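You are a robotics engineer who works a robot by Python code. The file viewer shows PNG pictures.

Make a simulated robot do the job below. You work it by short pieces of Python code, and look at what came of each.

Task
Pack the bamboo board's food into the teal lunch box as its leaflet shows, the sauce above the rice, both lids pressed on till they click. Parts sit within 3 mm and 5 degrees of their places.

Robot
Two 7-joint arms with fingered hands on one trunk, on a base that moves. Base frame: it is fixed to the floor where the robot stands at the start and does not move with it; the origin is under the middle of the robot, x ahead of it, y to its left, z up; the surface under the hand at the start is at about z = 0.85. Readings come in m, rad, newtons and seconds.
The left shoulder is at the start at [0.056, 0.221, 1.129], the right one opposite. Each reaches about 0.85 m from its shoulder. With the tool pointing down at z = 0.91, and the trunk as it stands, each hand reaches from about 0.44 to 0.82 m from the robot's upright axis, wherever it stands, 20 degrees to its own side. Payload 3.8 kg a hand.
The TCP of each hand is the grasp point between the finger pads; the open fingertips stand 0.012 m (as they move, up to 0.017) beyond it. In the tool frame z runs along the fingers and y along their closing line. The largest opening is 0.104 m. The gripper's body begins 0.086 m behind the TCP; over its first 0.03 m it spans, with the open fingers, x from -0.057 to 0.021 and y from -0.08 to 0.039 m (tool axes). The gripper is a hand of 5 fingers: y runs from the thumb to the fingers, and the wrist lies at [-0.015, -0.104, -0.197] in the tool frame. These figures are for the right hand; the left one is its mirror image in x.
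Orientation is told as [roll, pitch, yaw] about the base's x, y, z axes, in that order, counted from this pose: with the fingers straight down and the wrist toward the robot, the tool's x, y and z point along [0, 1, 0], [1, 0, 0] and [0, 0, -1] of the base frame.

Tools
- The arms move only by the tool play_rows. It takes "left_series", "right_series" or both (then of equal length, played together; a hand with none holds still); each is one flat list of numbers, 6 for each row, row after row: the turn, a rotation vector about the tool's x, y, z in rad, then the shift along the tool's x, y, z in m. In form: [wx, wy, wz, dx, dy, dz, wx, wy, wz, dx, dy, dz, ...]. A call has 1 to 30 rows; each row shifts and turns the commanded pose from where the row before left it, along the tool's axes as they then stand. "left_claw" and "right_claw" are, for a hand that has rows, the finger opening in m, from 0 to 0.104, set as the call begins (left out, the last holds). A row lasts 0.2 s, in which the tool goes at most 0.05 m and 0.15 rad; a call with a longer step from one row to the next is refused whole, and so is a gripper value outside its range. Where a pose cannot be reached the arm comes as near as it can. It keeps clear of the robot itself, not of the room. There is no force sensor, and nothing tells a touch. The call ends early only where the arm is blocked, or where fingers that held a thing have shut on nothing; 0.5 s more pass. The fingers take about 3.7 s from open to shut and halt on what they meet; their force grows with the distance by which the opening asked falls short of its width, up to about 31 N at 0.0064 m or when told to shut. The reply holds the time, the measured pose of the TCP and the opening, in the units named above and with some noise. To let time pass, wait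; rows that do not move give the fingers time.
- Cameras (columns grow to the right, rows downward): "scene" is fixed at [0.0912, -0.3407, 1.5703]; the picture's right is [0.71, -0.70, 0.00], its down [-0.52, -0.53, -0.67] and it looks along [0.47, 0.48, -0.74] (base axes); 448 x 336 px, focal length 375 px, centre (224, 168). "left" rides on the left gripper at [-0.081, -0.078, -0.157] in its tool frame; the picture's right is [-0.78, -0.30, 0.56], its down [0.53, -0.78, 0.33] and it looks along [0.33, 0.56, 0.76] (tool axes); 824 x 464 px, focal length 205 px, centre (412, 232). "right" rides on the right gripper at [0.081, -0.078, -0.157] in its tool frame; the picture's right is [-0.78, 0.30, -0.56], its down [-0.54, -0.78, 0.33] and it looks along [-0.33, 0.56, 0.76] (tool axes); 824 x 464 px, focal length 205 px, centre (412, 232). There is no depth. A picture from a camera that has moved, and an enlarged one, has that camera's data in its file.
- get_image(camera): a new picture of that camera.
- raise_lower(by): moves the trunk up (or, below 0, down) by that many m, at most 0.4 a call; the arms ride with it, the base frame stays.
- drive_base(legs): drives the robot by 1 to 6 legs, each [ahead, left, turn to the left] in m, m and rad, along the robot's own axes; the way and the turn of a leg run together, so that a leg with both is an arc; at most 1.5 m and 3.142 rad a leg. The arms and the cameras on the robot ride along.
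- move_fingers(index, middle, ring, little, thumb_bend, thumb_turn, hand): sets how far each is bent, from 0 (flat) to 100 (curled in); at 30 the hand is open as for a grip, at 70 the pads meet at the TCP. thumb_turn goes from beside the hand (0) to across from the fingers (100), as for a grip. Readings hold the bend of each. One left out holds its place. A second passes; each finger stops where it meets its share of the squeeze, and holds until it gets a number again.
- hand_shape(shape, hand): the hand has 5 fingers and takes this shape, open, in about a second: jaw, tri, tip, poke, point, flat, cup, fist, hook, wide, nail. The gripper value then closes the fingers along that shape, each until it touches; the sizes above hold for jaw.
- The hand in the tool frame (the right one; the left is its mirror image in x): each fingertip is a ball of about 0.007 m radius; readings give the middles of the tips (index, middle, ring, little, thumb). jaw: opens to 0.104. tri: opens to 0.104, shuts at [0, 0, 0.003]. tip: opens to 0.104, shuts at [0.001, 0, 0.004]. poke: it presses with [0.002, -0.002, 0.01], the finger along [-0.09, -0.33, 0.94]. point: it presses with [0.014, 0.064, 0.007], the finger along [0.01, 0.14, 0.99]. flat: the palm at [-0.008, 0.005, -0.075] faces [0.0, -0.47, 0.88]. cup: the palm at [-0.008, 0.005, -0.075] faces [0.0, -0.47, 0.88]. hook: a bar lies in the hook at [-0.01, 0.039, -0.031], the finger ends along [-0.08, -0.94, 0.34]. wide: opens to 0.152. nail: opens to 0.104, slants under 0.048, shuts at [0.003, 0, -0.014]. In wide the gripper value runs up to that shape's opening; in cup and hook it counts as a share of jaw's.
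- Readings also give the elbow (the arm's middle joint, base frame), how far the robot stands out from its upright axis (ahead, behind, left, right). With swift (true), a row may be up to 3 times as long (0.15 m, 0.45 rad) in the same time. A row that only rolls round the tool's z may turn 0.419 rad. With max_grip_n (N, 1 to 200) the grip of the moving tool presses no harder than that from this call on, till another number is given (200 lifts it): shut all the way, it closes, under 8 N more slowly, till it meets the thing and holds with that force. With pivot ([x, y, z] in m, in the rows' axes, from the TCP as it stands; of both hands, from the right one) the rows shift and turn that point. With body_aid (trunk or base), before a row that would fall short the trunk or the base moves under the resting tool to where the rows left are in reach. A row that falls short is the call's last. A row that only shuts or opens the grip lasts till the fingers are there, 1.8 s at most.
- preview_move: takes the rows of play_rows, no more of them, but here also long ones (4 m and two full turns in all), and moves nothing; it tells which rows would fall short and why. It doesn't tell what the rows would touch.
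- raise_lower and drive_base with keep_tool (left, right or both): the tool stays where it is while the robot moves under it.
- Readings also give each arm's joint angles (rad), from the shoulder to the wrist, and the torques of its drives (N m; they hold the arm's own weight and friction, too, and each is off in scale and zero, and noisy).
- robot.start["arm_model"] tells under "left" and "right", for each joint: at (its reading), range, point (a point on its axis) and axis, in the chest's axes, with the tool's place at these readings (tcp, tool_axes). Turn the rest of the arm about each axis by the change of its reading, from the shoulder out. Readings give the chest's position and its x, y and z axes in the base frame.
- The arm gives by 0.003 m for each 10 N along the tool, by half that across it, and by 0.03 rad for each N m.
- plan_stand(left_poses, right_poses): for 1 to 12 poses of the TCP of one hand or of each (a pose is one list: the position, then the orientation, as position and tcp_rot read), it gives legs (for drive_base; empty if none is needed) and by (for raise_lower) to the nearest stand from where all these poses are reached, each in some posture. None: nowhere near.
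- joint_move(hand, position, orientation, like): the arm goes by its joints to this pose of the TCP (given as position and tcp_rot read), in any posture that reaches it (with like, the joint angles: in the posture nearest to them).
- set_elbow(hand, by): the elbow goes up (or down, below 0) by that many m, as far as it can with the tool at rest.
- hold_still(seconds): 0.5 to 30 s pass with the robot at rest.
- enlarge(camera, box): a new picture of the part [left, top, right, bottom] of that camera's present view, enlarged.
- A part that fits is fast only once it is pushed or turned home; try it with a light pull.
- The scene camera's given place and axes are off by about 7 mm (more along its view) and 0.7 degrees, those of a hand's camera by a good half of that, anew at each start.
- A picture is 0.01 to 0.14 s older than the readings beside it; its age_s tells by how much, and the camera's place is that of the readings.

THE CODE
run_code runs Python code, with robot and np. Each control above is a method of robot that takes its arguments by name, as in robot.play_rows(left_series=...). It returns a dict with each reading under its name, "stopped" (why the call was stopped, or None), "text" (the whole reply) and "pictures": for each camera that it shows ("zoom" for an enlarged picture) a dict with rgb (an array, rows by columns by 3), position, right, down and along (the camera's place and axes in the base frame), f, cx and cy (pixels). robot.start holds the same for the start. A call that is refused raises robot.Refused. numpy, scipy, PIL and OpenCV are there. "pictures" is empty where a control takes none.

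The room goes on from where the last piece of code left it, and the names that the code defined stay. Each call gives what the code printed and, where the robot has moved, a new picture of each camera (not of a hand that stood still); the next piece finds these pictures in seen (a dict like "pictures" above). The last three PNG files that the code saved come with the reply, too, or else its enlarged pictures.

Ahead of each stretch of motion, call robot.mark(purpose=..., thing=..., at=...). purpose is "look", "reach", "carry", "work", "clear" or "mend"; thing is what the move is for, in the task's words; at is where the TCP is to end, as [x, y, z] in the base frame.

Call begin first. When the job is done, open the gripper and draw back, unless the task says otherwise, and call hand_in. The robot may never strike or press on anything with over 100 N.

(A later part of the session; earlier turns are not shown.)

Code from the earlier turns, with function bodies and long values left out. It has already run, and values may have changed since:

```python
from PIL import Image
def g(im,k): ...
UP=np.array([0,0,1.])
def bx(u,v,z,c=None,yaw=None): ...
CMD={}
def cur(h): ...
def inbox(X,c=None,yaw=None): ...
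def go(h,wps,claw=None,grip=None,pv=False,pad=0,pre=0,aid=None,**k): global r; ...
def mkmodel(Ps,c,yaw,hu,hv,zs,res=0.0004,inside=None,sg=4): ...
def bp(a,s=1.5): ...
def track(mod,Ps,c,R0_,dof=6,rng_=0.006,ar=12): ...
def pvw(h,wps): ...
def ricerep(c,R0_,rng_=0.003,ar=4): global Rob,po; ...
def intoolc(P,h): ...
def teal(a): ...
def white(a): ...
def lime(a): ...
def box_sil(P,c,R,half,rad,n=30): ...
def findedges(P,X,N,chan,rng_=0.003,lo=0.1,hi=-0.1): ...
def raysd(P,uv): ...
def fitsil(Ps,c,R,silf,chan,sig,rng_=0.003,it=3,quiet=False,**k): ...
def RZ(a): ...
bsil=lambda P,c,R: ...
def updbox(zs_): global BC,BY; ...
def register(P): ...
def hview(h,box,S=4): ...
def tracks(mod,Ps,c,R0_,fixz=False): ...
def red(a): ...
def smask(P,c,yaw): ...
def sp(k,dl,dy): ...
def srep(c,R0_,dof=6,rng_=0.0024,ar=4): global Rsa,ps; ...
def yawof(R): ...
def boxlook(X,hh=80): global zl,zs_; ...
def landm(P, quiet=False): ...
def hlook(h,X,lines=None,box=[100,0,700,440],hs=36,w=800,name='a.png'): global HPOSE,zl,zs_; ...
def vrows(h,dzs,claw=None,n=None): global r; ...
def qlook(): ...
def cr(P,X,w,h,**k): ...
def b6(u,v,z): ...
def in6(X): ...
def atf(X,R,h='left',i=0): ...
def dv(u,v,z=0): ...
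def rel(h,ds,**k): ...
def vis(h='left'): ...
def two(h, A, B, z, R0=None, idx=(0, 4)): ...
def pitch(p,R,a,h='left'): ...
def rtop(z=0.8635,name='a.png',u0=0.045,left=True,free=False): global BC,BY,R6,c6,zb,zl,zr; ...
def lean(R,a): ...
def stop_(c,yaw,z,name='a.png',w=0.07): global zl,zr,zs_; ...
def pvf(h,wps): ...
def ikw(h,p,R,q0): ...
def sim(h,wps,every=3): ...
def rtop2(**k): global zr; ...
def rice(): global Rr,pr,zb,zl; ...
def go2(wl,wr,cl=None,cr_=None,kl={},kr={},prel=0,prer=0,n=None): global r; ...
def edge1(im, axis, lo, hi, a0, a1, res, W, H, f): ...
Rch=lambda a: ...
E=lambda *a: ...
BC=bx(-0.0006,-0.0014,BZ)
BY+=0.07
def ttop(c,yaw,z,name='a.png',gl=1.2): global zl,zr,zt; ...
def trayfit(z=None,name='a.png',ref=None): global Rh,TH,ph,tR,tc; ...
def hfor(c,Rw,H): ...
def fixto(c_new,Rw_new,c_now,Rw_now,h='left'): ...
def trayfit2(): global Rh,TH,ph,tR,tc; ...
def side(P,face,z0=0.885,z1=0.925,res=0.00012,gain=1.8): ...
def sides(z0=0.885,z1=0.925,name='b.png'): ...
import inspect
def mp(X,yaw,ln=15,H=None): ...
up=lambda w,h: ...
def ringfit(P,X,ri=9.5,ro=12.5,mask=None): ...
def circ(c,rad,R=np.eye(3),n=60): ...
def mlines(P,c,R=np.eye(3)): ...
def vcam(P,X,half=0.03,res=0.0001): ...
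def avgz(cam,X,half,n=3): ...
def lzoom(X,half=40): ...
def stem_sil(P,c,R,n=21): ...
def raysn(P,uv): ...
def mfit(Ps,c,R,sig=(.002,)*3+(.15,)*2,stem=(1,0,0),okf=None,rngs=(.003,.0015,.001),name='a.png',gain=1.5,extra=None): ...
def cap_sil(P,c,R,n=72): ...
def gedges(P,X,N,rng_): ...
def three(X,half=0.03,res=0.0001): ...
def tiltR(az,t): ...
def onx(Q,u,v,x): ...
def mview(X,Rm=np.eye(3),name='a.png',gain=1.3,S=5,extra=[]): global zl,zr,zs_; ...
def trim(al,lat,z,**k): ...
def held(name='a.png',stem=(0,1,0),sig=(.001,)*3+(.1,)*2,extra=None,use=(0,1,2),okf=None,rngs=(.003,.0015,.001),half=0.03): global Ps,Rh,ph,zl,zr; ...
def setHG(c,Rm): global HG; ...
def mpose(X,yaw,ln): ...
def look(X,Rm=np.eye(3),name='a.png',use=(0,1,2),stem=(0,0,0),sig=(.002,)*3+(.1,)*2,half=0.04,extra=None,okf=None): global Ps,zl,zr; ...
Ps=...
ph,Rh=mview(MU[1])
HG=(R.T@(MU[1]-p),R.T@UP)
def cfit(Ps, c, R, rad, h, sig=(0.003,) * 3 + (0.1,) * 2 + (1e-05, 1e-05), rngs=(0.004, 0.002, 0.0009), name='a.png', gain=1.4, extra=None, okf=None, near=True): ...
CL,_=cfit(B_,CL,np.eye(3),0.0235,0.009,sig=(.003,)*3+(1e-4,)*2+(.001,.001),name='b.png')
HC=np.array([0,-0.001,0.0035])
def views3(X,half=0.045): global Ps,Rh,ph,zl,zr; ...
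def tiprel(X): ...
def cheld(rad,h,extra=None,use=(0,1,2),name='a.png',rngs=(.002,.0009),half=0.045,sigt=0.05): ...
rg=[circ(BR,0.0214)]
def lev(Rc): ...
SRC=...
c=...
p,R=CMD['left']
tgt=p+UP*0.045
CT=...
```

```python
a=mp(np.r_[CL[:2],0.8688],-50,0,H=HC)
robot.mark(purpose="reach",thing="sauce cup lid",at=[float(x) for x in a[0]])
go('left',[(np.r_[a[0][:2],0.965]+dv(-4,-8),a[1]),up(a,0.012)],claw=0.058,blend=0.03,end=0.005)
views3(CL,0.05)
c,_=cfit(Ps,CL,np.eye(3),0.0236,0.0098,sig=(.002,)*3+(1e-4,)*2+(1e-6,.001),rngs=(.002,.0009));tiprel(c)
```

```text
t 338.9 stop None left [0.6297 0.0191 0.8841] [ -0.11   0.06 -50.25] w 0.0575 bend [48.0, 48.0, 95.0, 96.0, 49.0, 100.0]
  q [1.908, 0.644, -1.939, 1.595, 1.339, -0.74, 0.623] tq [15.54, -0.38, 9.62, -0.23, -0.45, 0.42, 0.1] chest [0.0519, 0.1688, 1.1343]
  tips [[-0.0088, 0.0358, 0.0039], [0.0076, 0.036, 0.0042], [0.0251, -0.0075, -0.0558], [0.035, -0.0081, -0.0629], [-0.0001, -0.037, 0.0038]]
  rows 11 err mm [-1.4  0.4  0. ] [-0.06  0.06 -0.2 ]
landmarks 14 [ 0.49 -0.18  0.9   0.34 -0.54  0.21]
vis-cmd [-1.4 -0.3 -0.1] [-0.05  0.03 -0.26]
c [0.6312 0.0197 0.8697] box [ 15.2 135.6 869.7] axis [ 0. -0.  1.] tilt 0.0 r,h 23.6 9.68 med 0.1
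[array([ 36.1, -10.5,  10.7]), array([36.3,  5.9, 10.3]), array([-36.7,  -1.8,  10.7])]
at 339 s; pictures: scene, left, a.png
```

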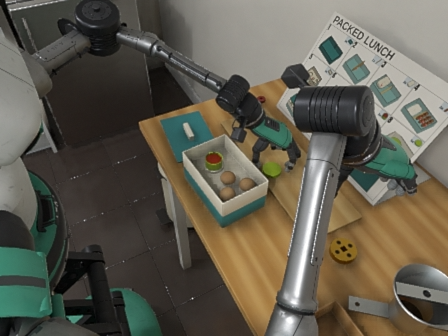

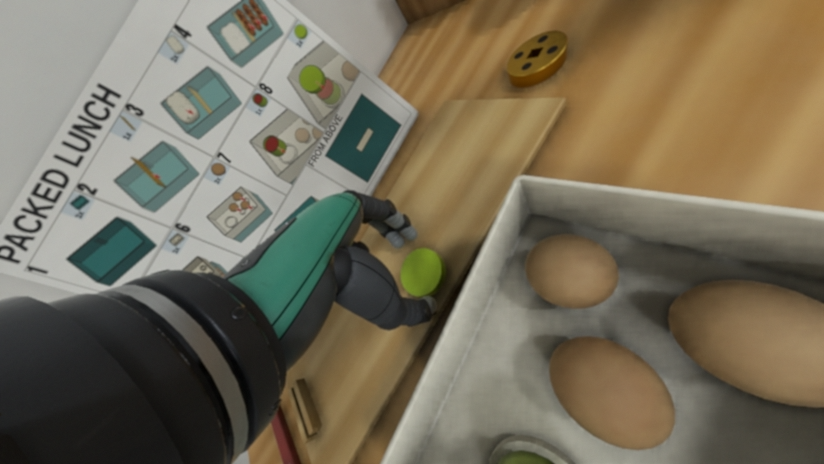

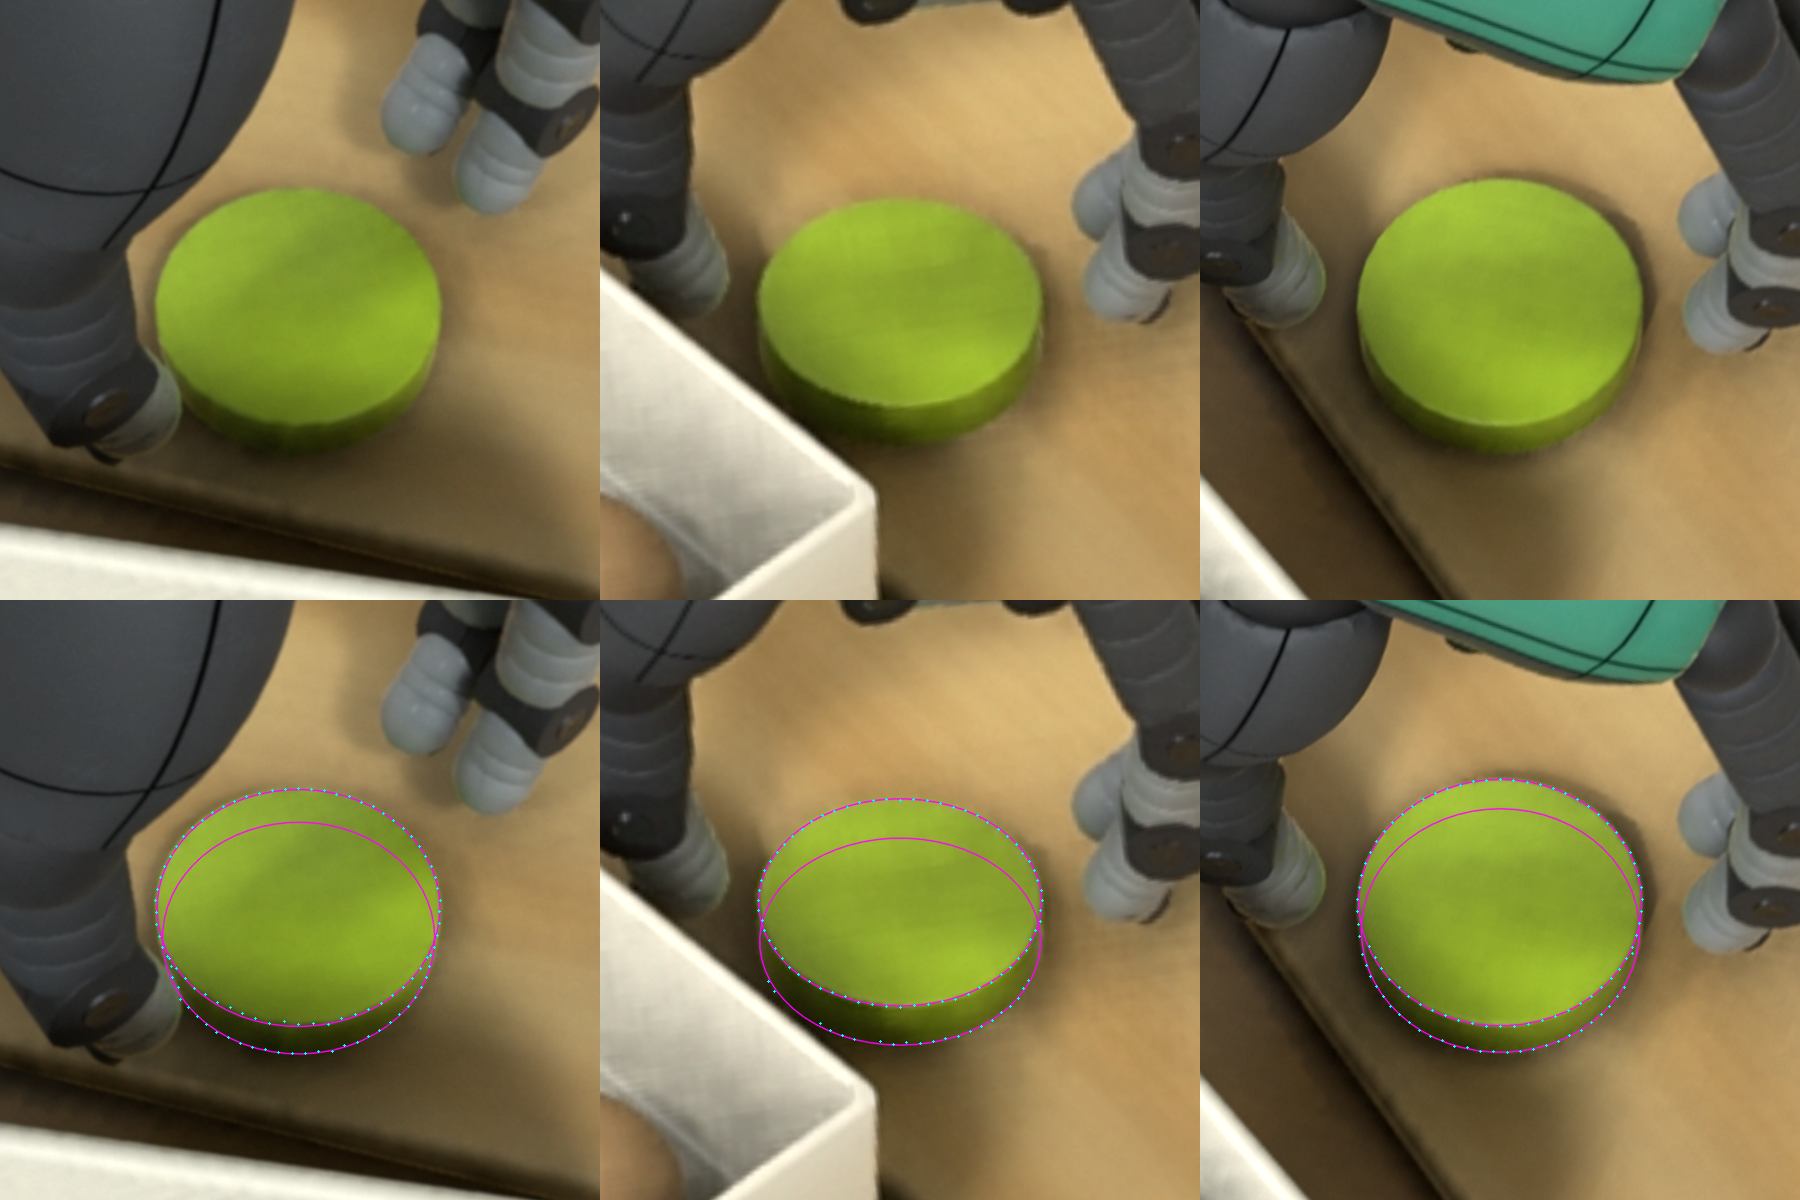

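```python
CL=c
p,R=CMD['left'];go('left',[(p+RZ(-50)@np.array([-0.5,1.6,-13.0])*1e-3,R)],first=0.006,end=0.002)
views3(CL,0.05)
c,_=cfit(Ps,CL,np.eye(3),0.0236,0.0098,sig=(.002,)*3+(1e-4,)*2+(1e-6,1e-6),rngs=(.002,.0009));tiprel(c)
```

```text
t 340.2 stop None left [0.6323 0.019  0.8717] [ -0.06   0.06 -50.25] w 0.0575 bend [48.0, 48.0, 95.0, 96.0, 49.0, 100.0]
  q [1.883, 0.642, -1.943, 1.585, 1.318, -0.721, 0.627] tq [16.24, 0.28, 9.4, 0.53, -0.42, 0.44, 0.09] chest [0.0518, 0.1688, 1.1343]
  tips [[-0.0088, 0.0358, 0.0039], [0.0076, 0.036, 0.0042], [0.0251, -0.0075, -0.0558], [0.035, -0.0081, -0.0629], [-0.0001, -0.037, 0.0038]]
  rows 4 err mm [-0.3 -0.   0.2] [-0.02  0.02 -0.17]
landmarks 13 [ 1.   -0.51  0.05 -0.04 -0.35 -0.5 ]
vis-cmd [-0.5 -0.4  0.8] [-0.06 -0.02 -0.2 ]
c [0.631  0.0196 0.8699] box [ 15.3 135.4 869.9] axis [0. 0. 1.] tilt 0.0 r,h 23.6 9.8 med 0.09
[array([36.3, -8.1, -1.7]), array([36.5,  8.3, -2. ]), array([-36.5,   0.6,  -1.7])]
at 340 s; pictures: scene, left, a.png
```

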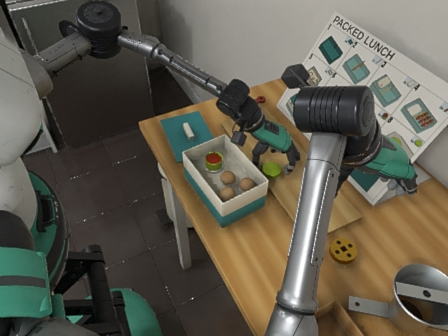

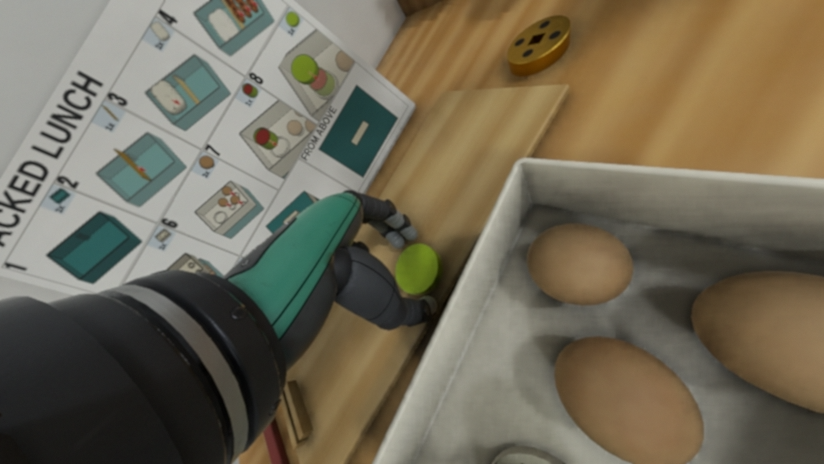

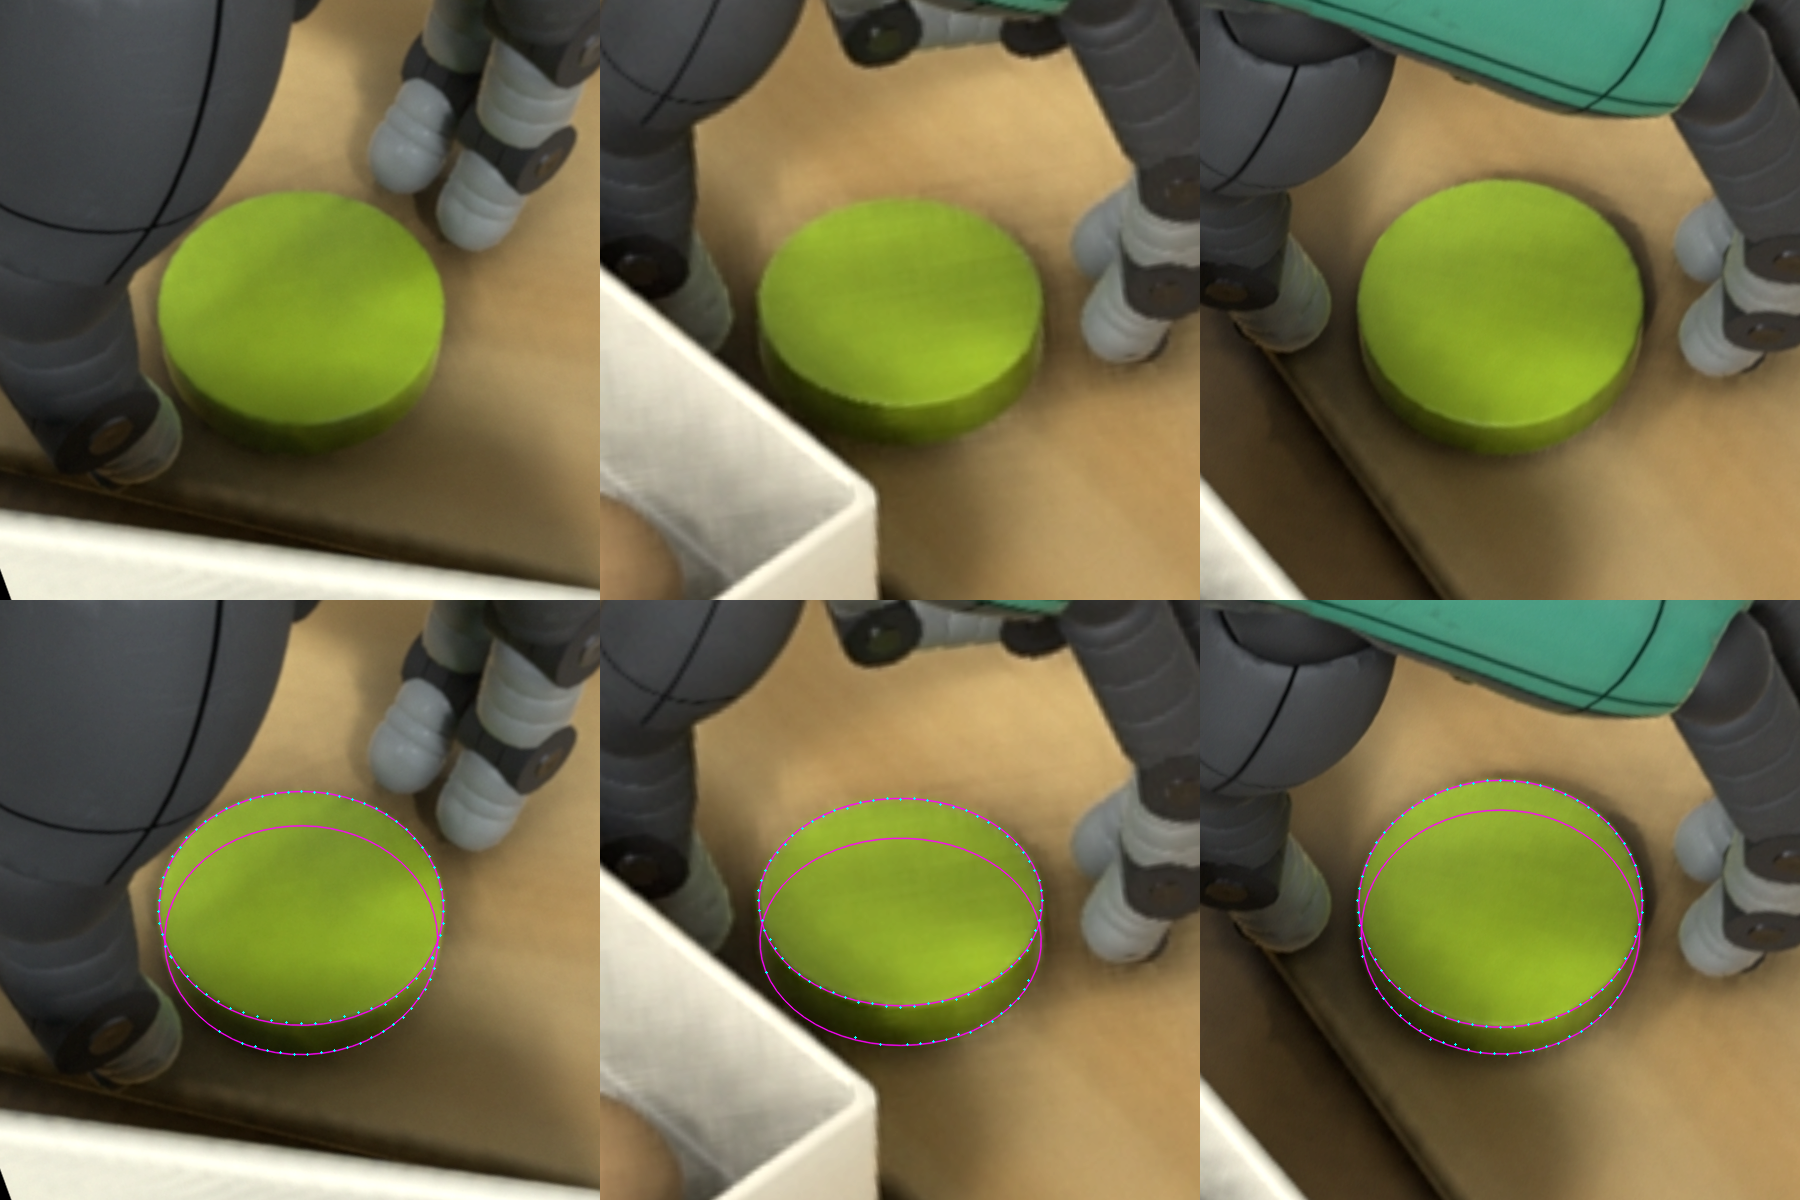

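```python
trim(-0.3,0,-0.9,claw=0.040,grip=5,pad=5)
views3(CL,0.045)
c,Rc=cfit(Ps,CL,np.eye(3),0.0236,0.0098,sig=(.002,)*3+(.05,)*2+(1e-6,1e-6),rngs=(.002,.0009));tiprel(c)
```

```text
t 342.3 stop None left [0.6324 0.0189 0.8715] [ -0.06  -0.06 -50.25] w 0.0431 bend [54.0, 54.0, 100.0, 100.0, 53.0, 100.0]
  q [1.883, 0.641, -1.944, 1.583, 1.316, -0.721, 0.627] tq [15.79, 0.32, 9.63, 0.33, -0.23, 0.33, 0.02] chest [0.0518, 0.1688, 1.1343]
  tips [[-0.0093, 0.028, 0.0036], [0.0085, 0.0279, 0.0043], [0.0244, -0.0061, -0.0647], [0.037, -0.0063, -0.0686], [-0.0002, -0.029, 0.0031]]
  rows 6 err mm [-0.  -0.4  0.9] [-0.06 -0.03 -0.17]
landmarks 13 [ 0.61 -0.39  0.37 -0.   -0.36 -0.38]
vis-cmd [-0.1 -0.8  1.4] [-0.07 -0.06 -0.2 ]
c [0.6316 0.0186 0.8702] box [ 16.3 136.2 870.2] axis [ 0.017 -0.001  1.   ] tilt 1.0 r,h 23.6 9.8 med 0.1
[array([27.6, -8.3, -2. ]), array([27.5,  9.5, -2.7]), array([-29.4,   0.8,  -1.6])]
at 342 s; pictures: scene, left, a.png
```

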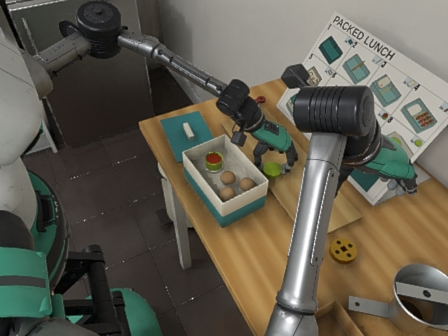

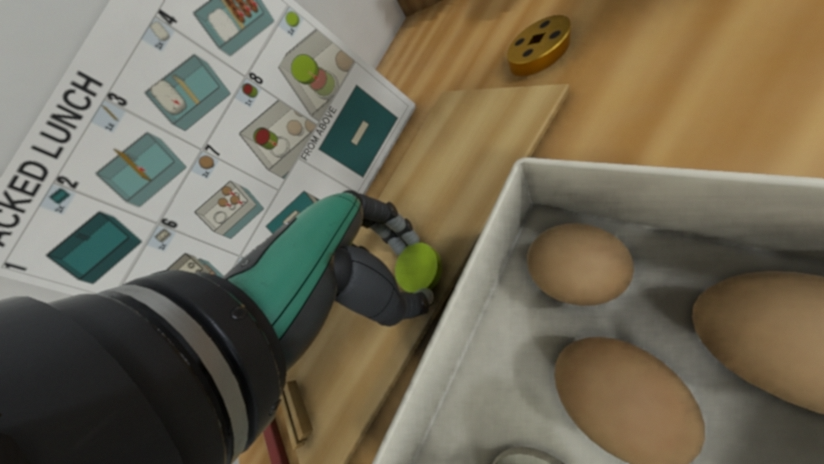

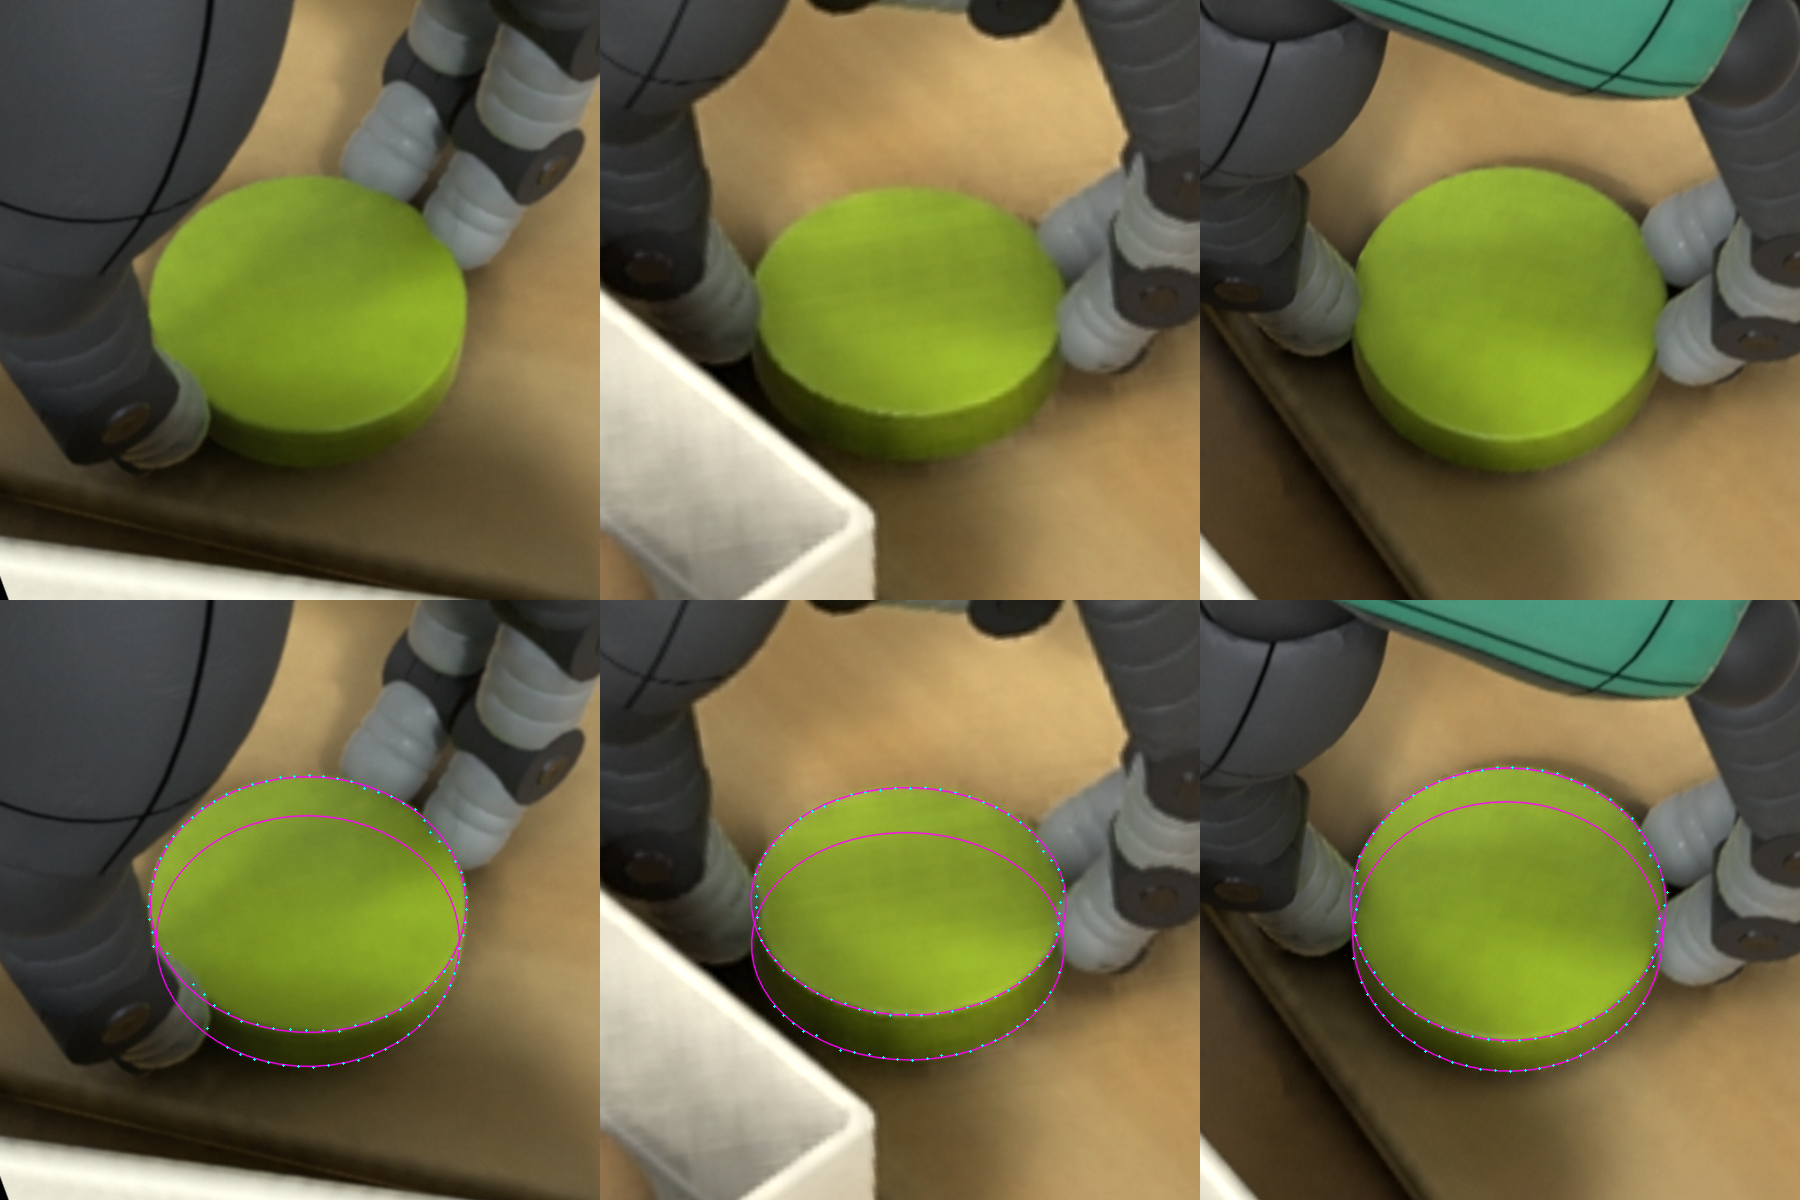

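```python
setHG(c,Rc)
b=mpose(CT+UP*0.003,-40,0)
robot.mark(purpose="carry",thing="sauce cup lid",at=[float(x) for x in b[0]])
go('left',[up(CMD['left'],0.014)],first=0.004,end=0.015)
c,Rc=cheld(0.0236,0.0098);tiprel(c)
```

```text
t 343.3 stop None left [0.6326 0.0201 0.8848] [ -0.11  -0.06 -50.25] w 0.043 bend [54.0, 54.0, 100.0, 100.0, 53.0, 100.0]
  q [1.899, 0.649, -1.927, 1.587, 1.342, -0.742, 0.606] tq [15.77, -0.57, 9.6, -0.03, -0.27, 0.37, 0.01] chest [0.0518, 0.1688, 1.1343]
  tips [[-0.0093, 0.028, 0.0036], [0.0085, 0.0279, 0.0043], [0.0252, -0.0048, -0.0633], [0.0375, -0.0057, -0.0702], [-0.0002, -0.029, 0.0031]]
  rows 3 err mm [ 1.  -0.6  0.5] [-0.11 -0.01 -0.16]
landmarks 14 [-0.09 -0.23  0.4   0.15  0.16  0.11]
vis-cmd [ 1.  -0.4  0.3] [-0.1  -0.02 -0.17]
c [0.6329 0.0189 0.8828] box [ 15.6 137.4 882.8] axis [0.023 0.015 1.   ] tilt 1.6 r,h 23.6 9.8 med 0.09
in hand [-0.8  0.5  1.9] was [-1.   0.4  1.5] bottom [ 15.8 137.2 873.1]
[array([27.5, -8.5, -1.7]), array([27.4,  9.3, -2.4]), array([-29.5,   0.6,  -1.3])]
at 343 s; pictures: scene, left, a.png
```

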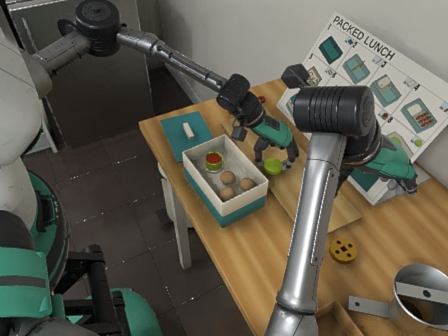

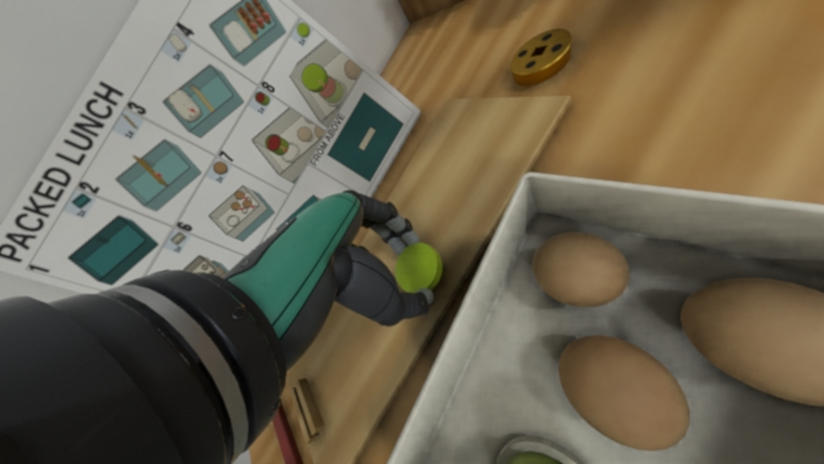

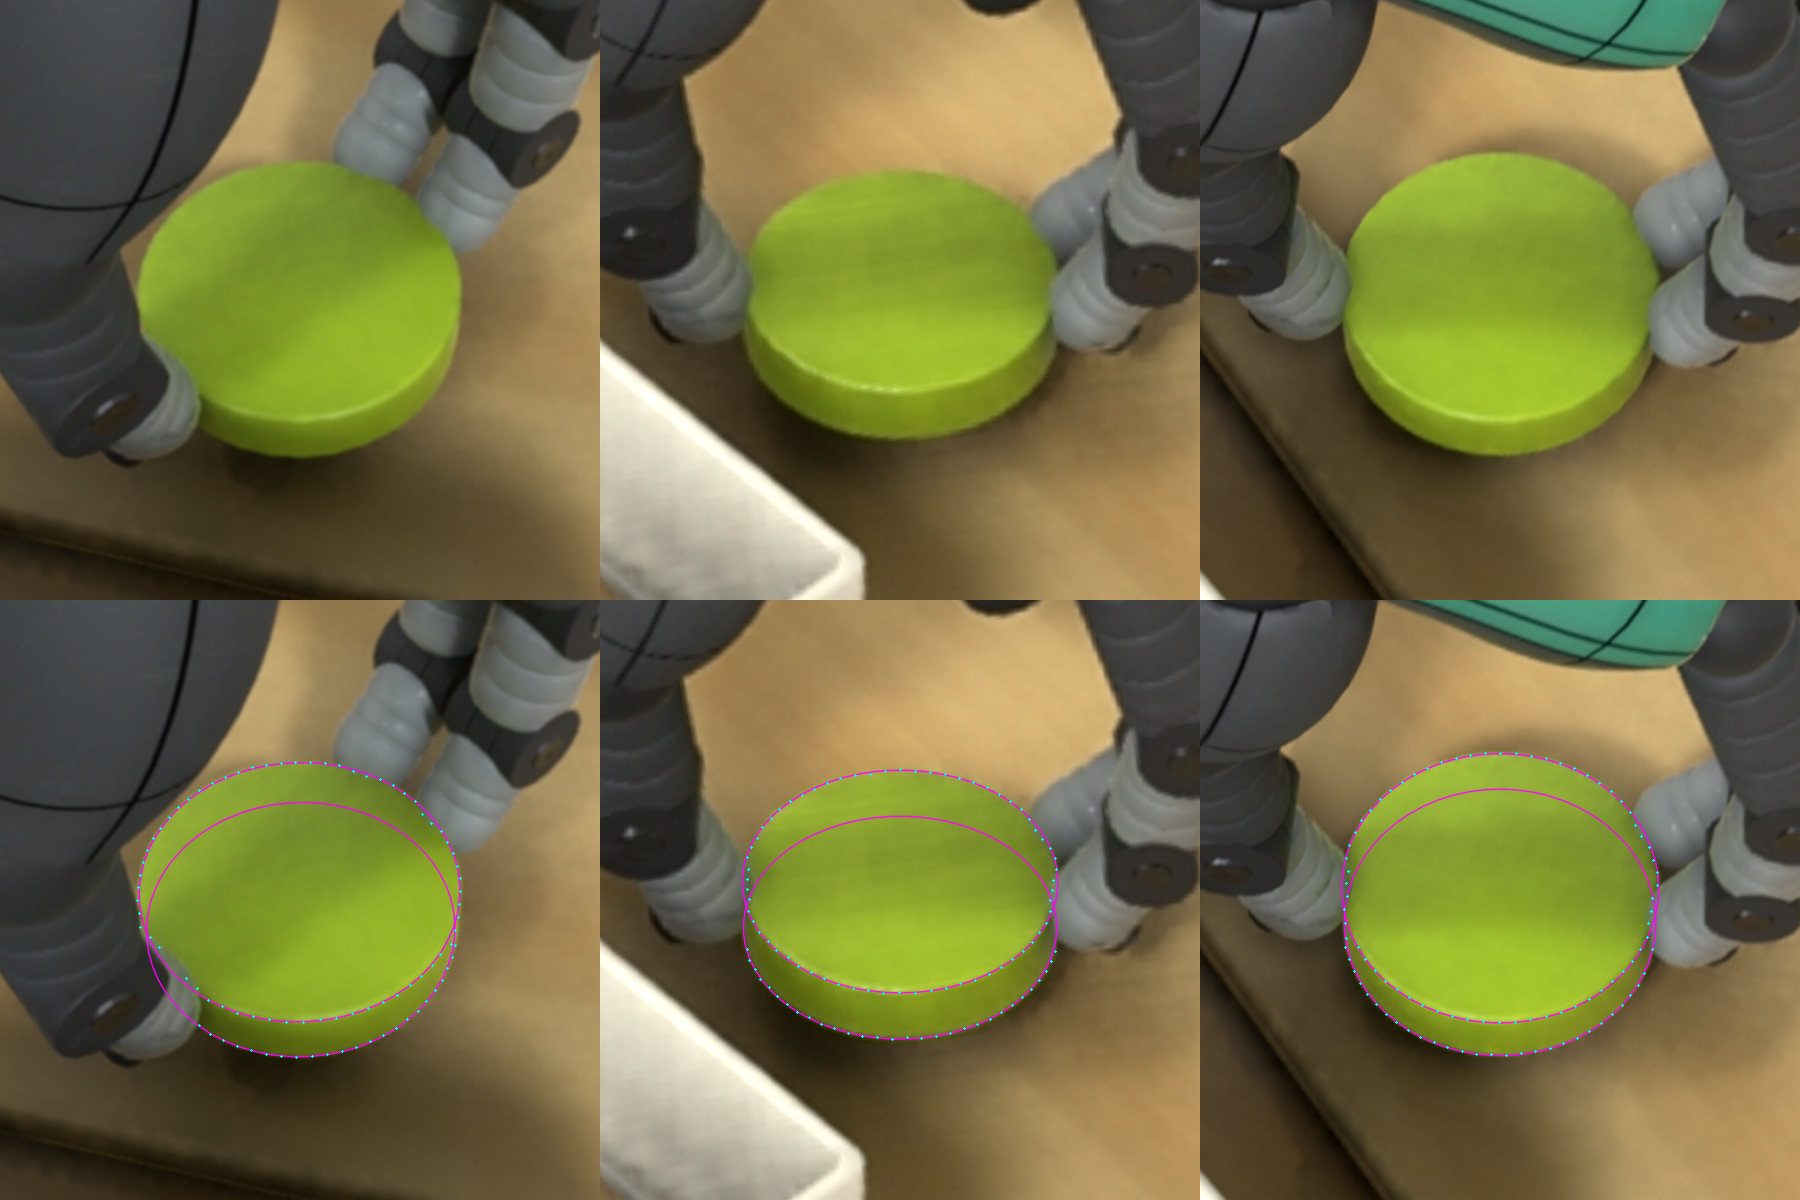

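```python
setHG(c,Rc)
b=mpose(CT+UP*0.014,-42,0)
go('left',[mpose(bx(0.008,0.122,0.972),-48,0),mpose(np.r_[CT[:2],0.972],-42,0),b],blend=0.03,first=0.008,end=0.006,step=0.035)
rg=[circ(CT,0.0209)]
c,Rc=cheld(0.0236,0.0098,extra=rg);tiprel(c);print(inbox(CT))
```

```text
t 346.1 stop None left [0.516  0.1113 0.9443] [  1.49  -0.06 -42.  ] w 0.043 bend [54.0, 54.0, 100.0, 100.0, 53.0, 100.0]
  q [2.157, 1.014, -1.974, 2.255, 1.15, -1.03, 1.035] tq [11.08, -1.57, 9.12, 0.18, -0.62, 0.07, 0.0] chest [0.052, 0.1688, 1.1337]
  tips [[-0.0093, 0.028, 0.0036], [0.0085, 0.0279, 0.0043], [0.0252, -0.0048, -0.0633], [0.0375, -0.0057, -0.0702], [-0.0002, -0.029, 0.0031]]
  rows 12 err mm [0.5 1.  0.5] [0.13 0.19 0.05]
landmarks 19 [ 1.69  0.35  1.47  0.12 -0.38 -0.25]
vis-cmd [0.4 0.3 0.8] [ 0.11  0.16 -0.08]
c [0.5161 0.1093 0.942 ] box [-45.4   2.9 942. ] axis [ 0.    -0.007  1.   ] tilt 0.4 r,h 23.6 9.8 med 0.15
in hand [-0.7  0.8  2.2] was [-0.8  0.5  1.9] bottom [-45.4   2.9 932.2]
[array([27.2, -8.6, -1.6]), array([27.1,  9.2, -1.8]), array([-29.8,   0.5,  -0.9])]
[-44.9345   2.3591 927.6064]
at 346 s; pictures: scene, left, a.png
```

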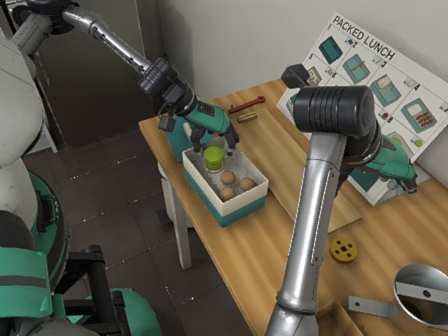

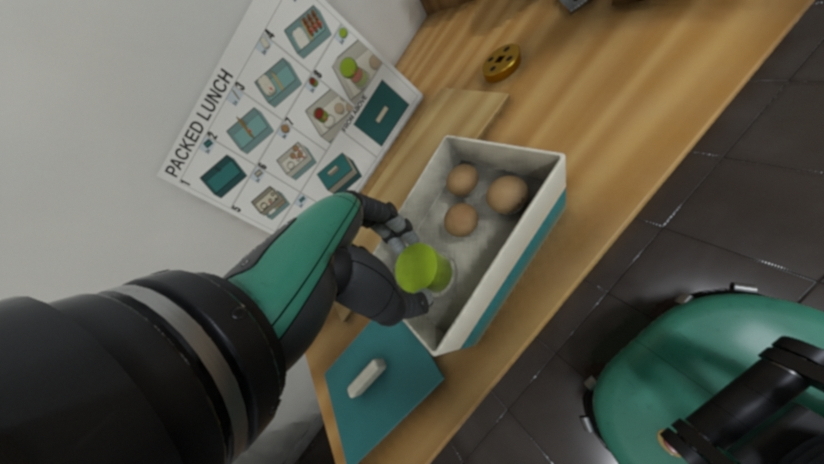

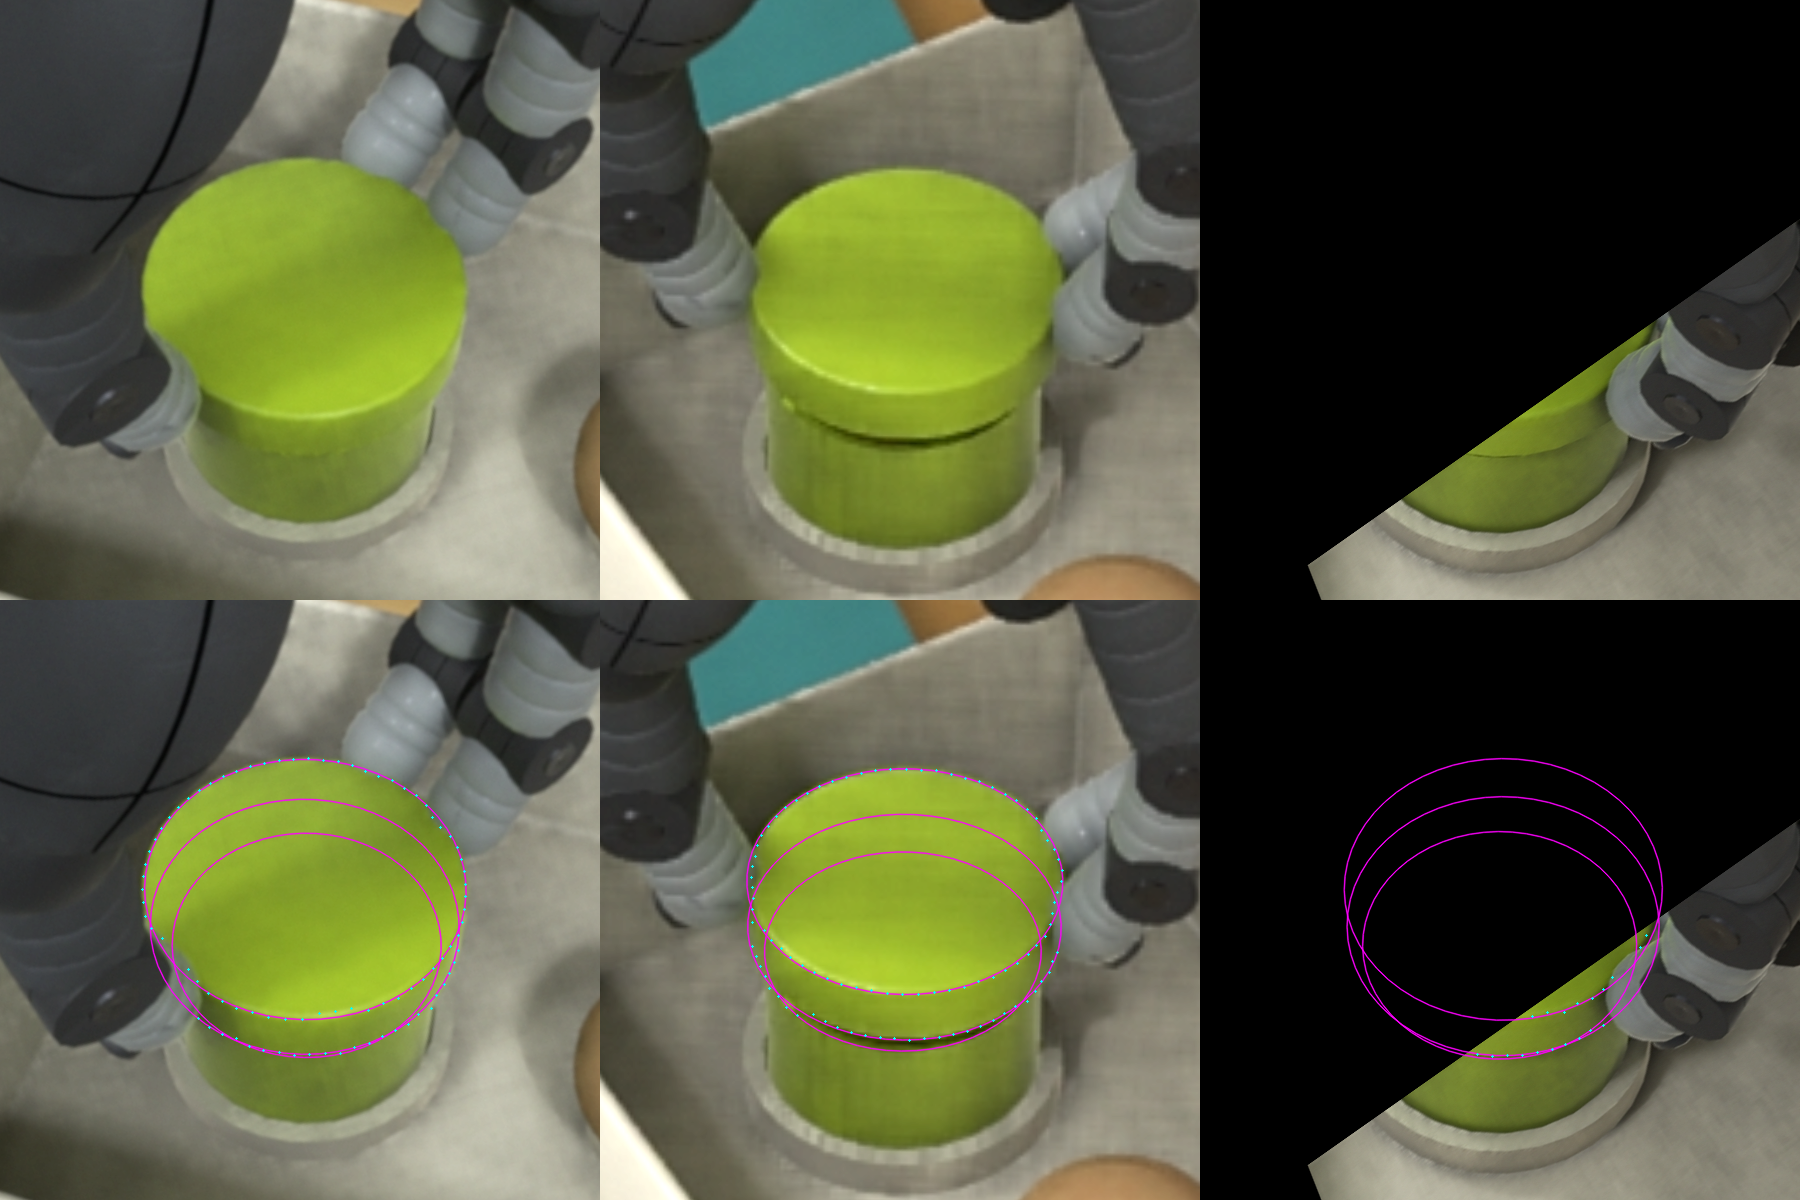

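```python
setHG(c,Rc)
rel('left',[(0.2,-1.0,-4.0)],first=0.004,end=0.003)
c,Rc=cheld(0.0236,0.0098,extra=rg,half=0.04,rngs=(.0012,.0008));tiprel(c)
```

```text
t 347.0 stop None left [0.5159 0.1115 0.9397] [  1.49  -0.11 -42.  ] w 0.043 bend [54.0, 54.0, 100.0, 100.0, 53.0, 100.0]
  q [2.149, 1.014, -1.977, 2.257, 1.134, -1.026, 1.04] tq [10.81, -1.12, 8.61, 0.32, -0.61, 0.23, 0.07] chest [0.052, 0.1687, 1.1337]
  tips [[-0.0093, 0.028, 0.0036], [0.0085, 0.0279, 0.0043], [0.0252, -0.0048, -0.0633], [0.0375, -0.0057, -0.0702], [-0.0002, -0.029, 0.0031]]
  rows 2 err mm [ 1.2  1.1 -0.1] [0.09 0.09 0.01]
landmarks 19 [ 1.26 -0.07  0.99 -0.27 -0.64 -0.46]
vis-cmd [1.3 0.4 0.7] [ 0.07  0.06 -0.07]
c [0.5161 0.1093 0.938 ] box [-45.5   2.9 938. ] axis [ 0.001 -0.005  1.   ] tilt 0.3 r,h 23.6 9.8 med 0.13
in hand [-0.6  0.9  2.2] was [-0.7  0.8  2.2] bottom [-45.5   2.9 928.2]
[array([27.1, -8.7, -1.5]), array([27. ,  9.2, -1.7]), array([-29.9,   0.4,  -1. ])]
at 347 s; pictures: scene, left, a.png
```

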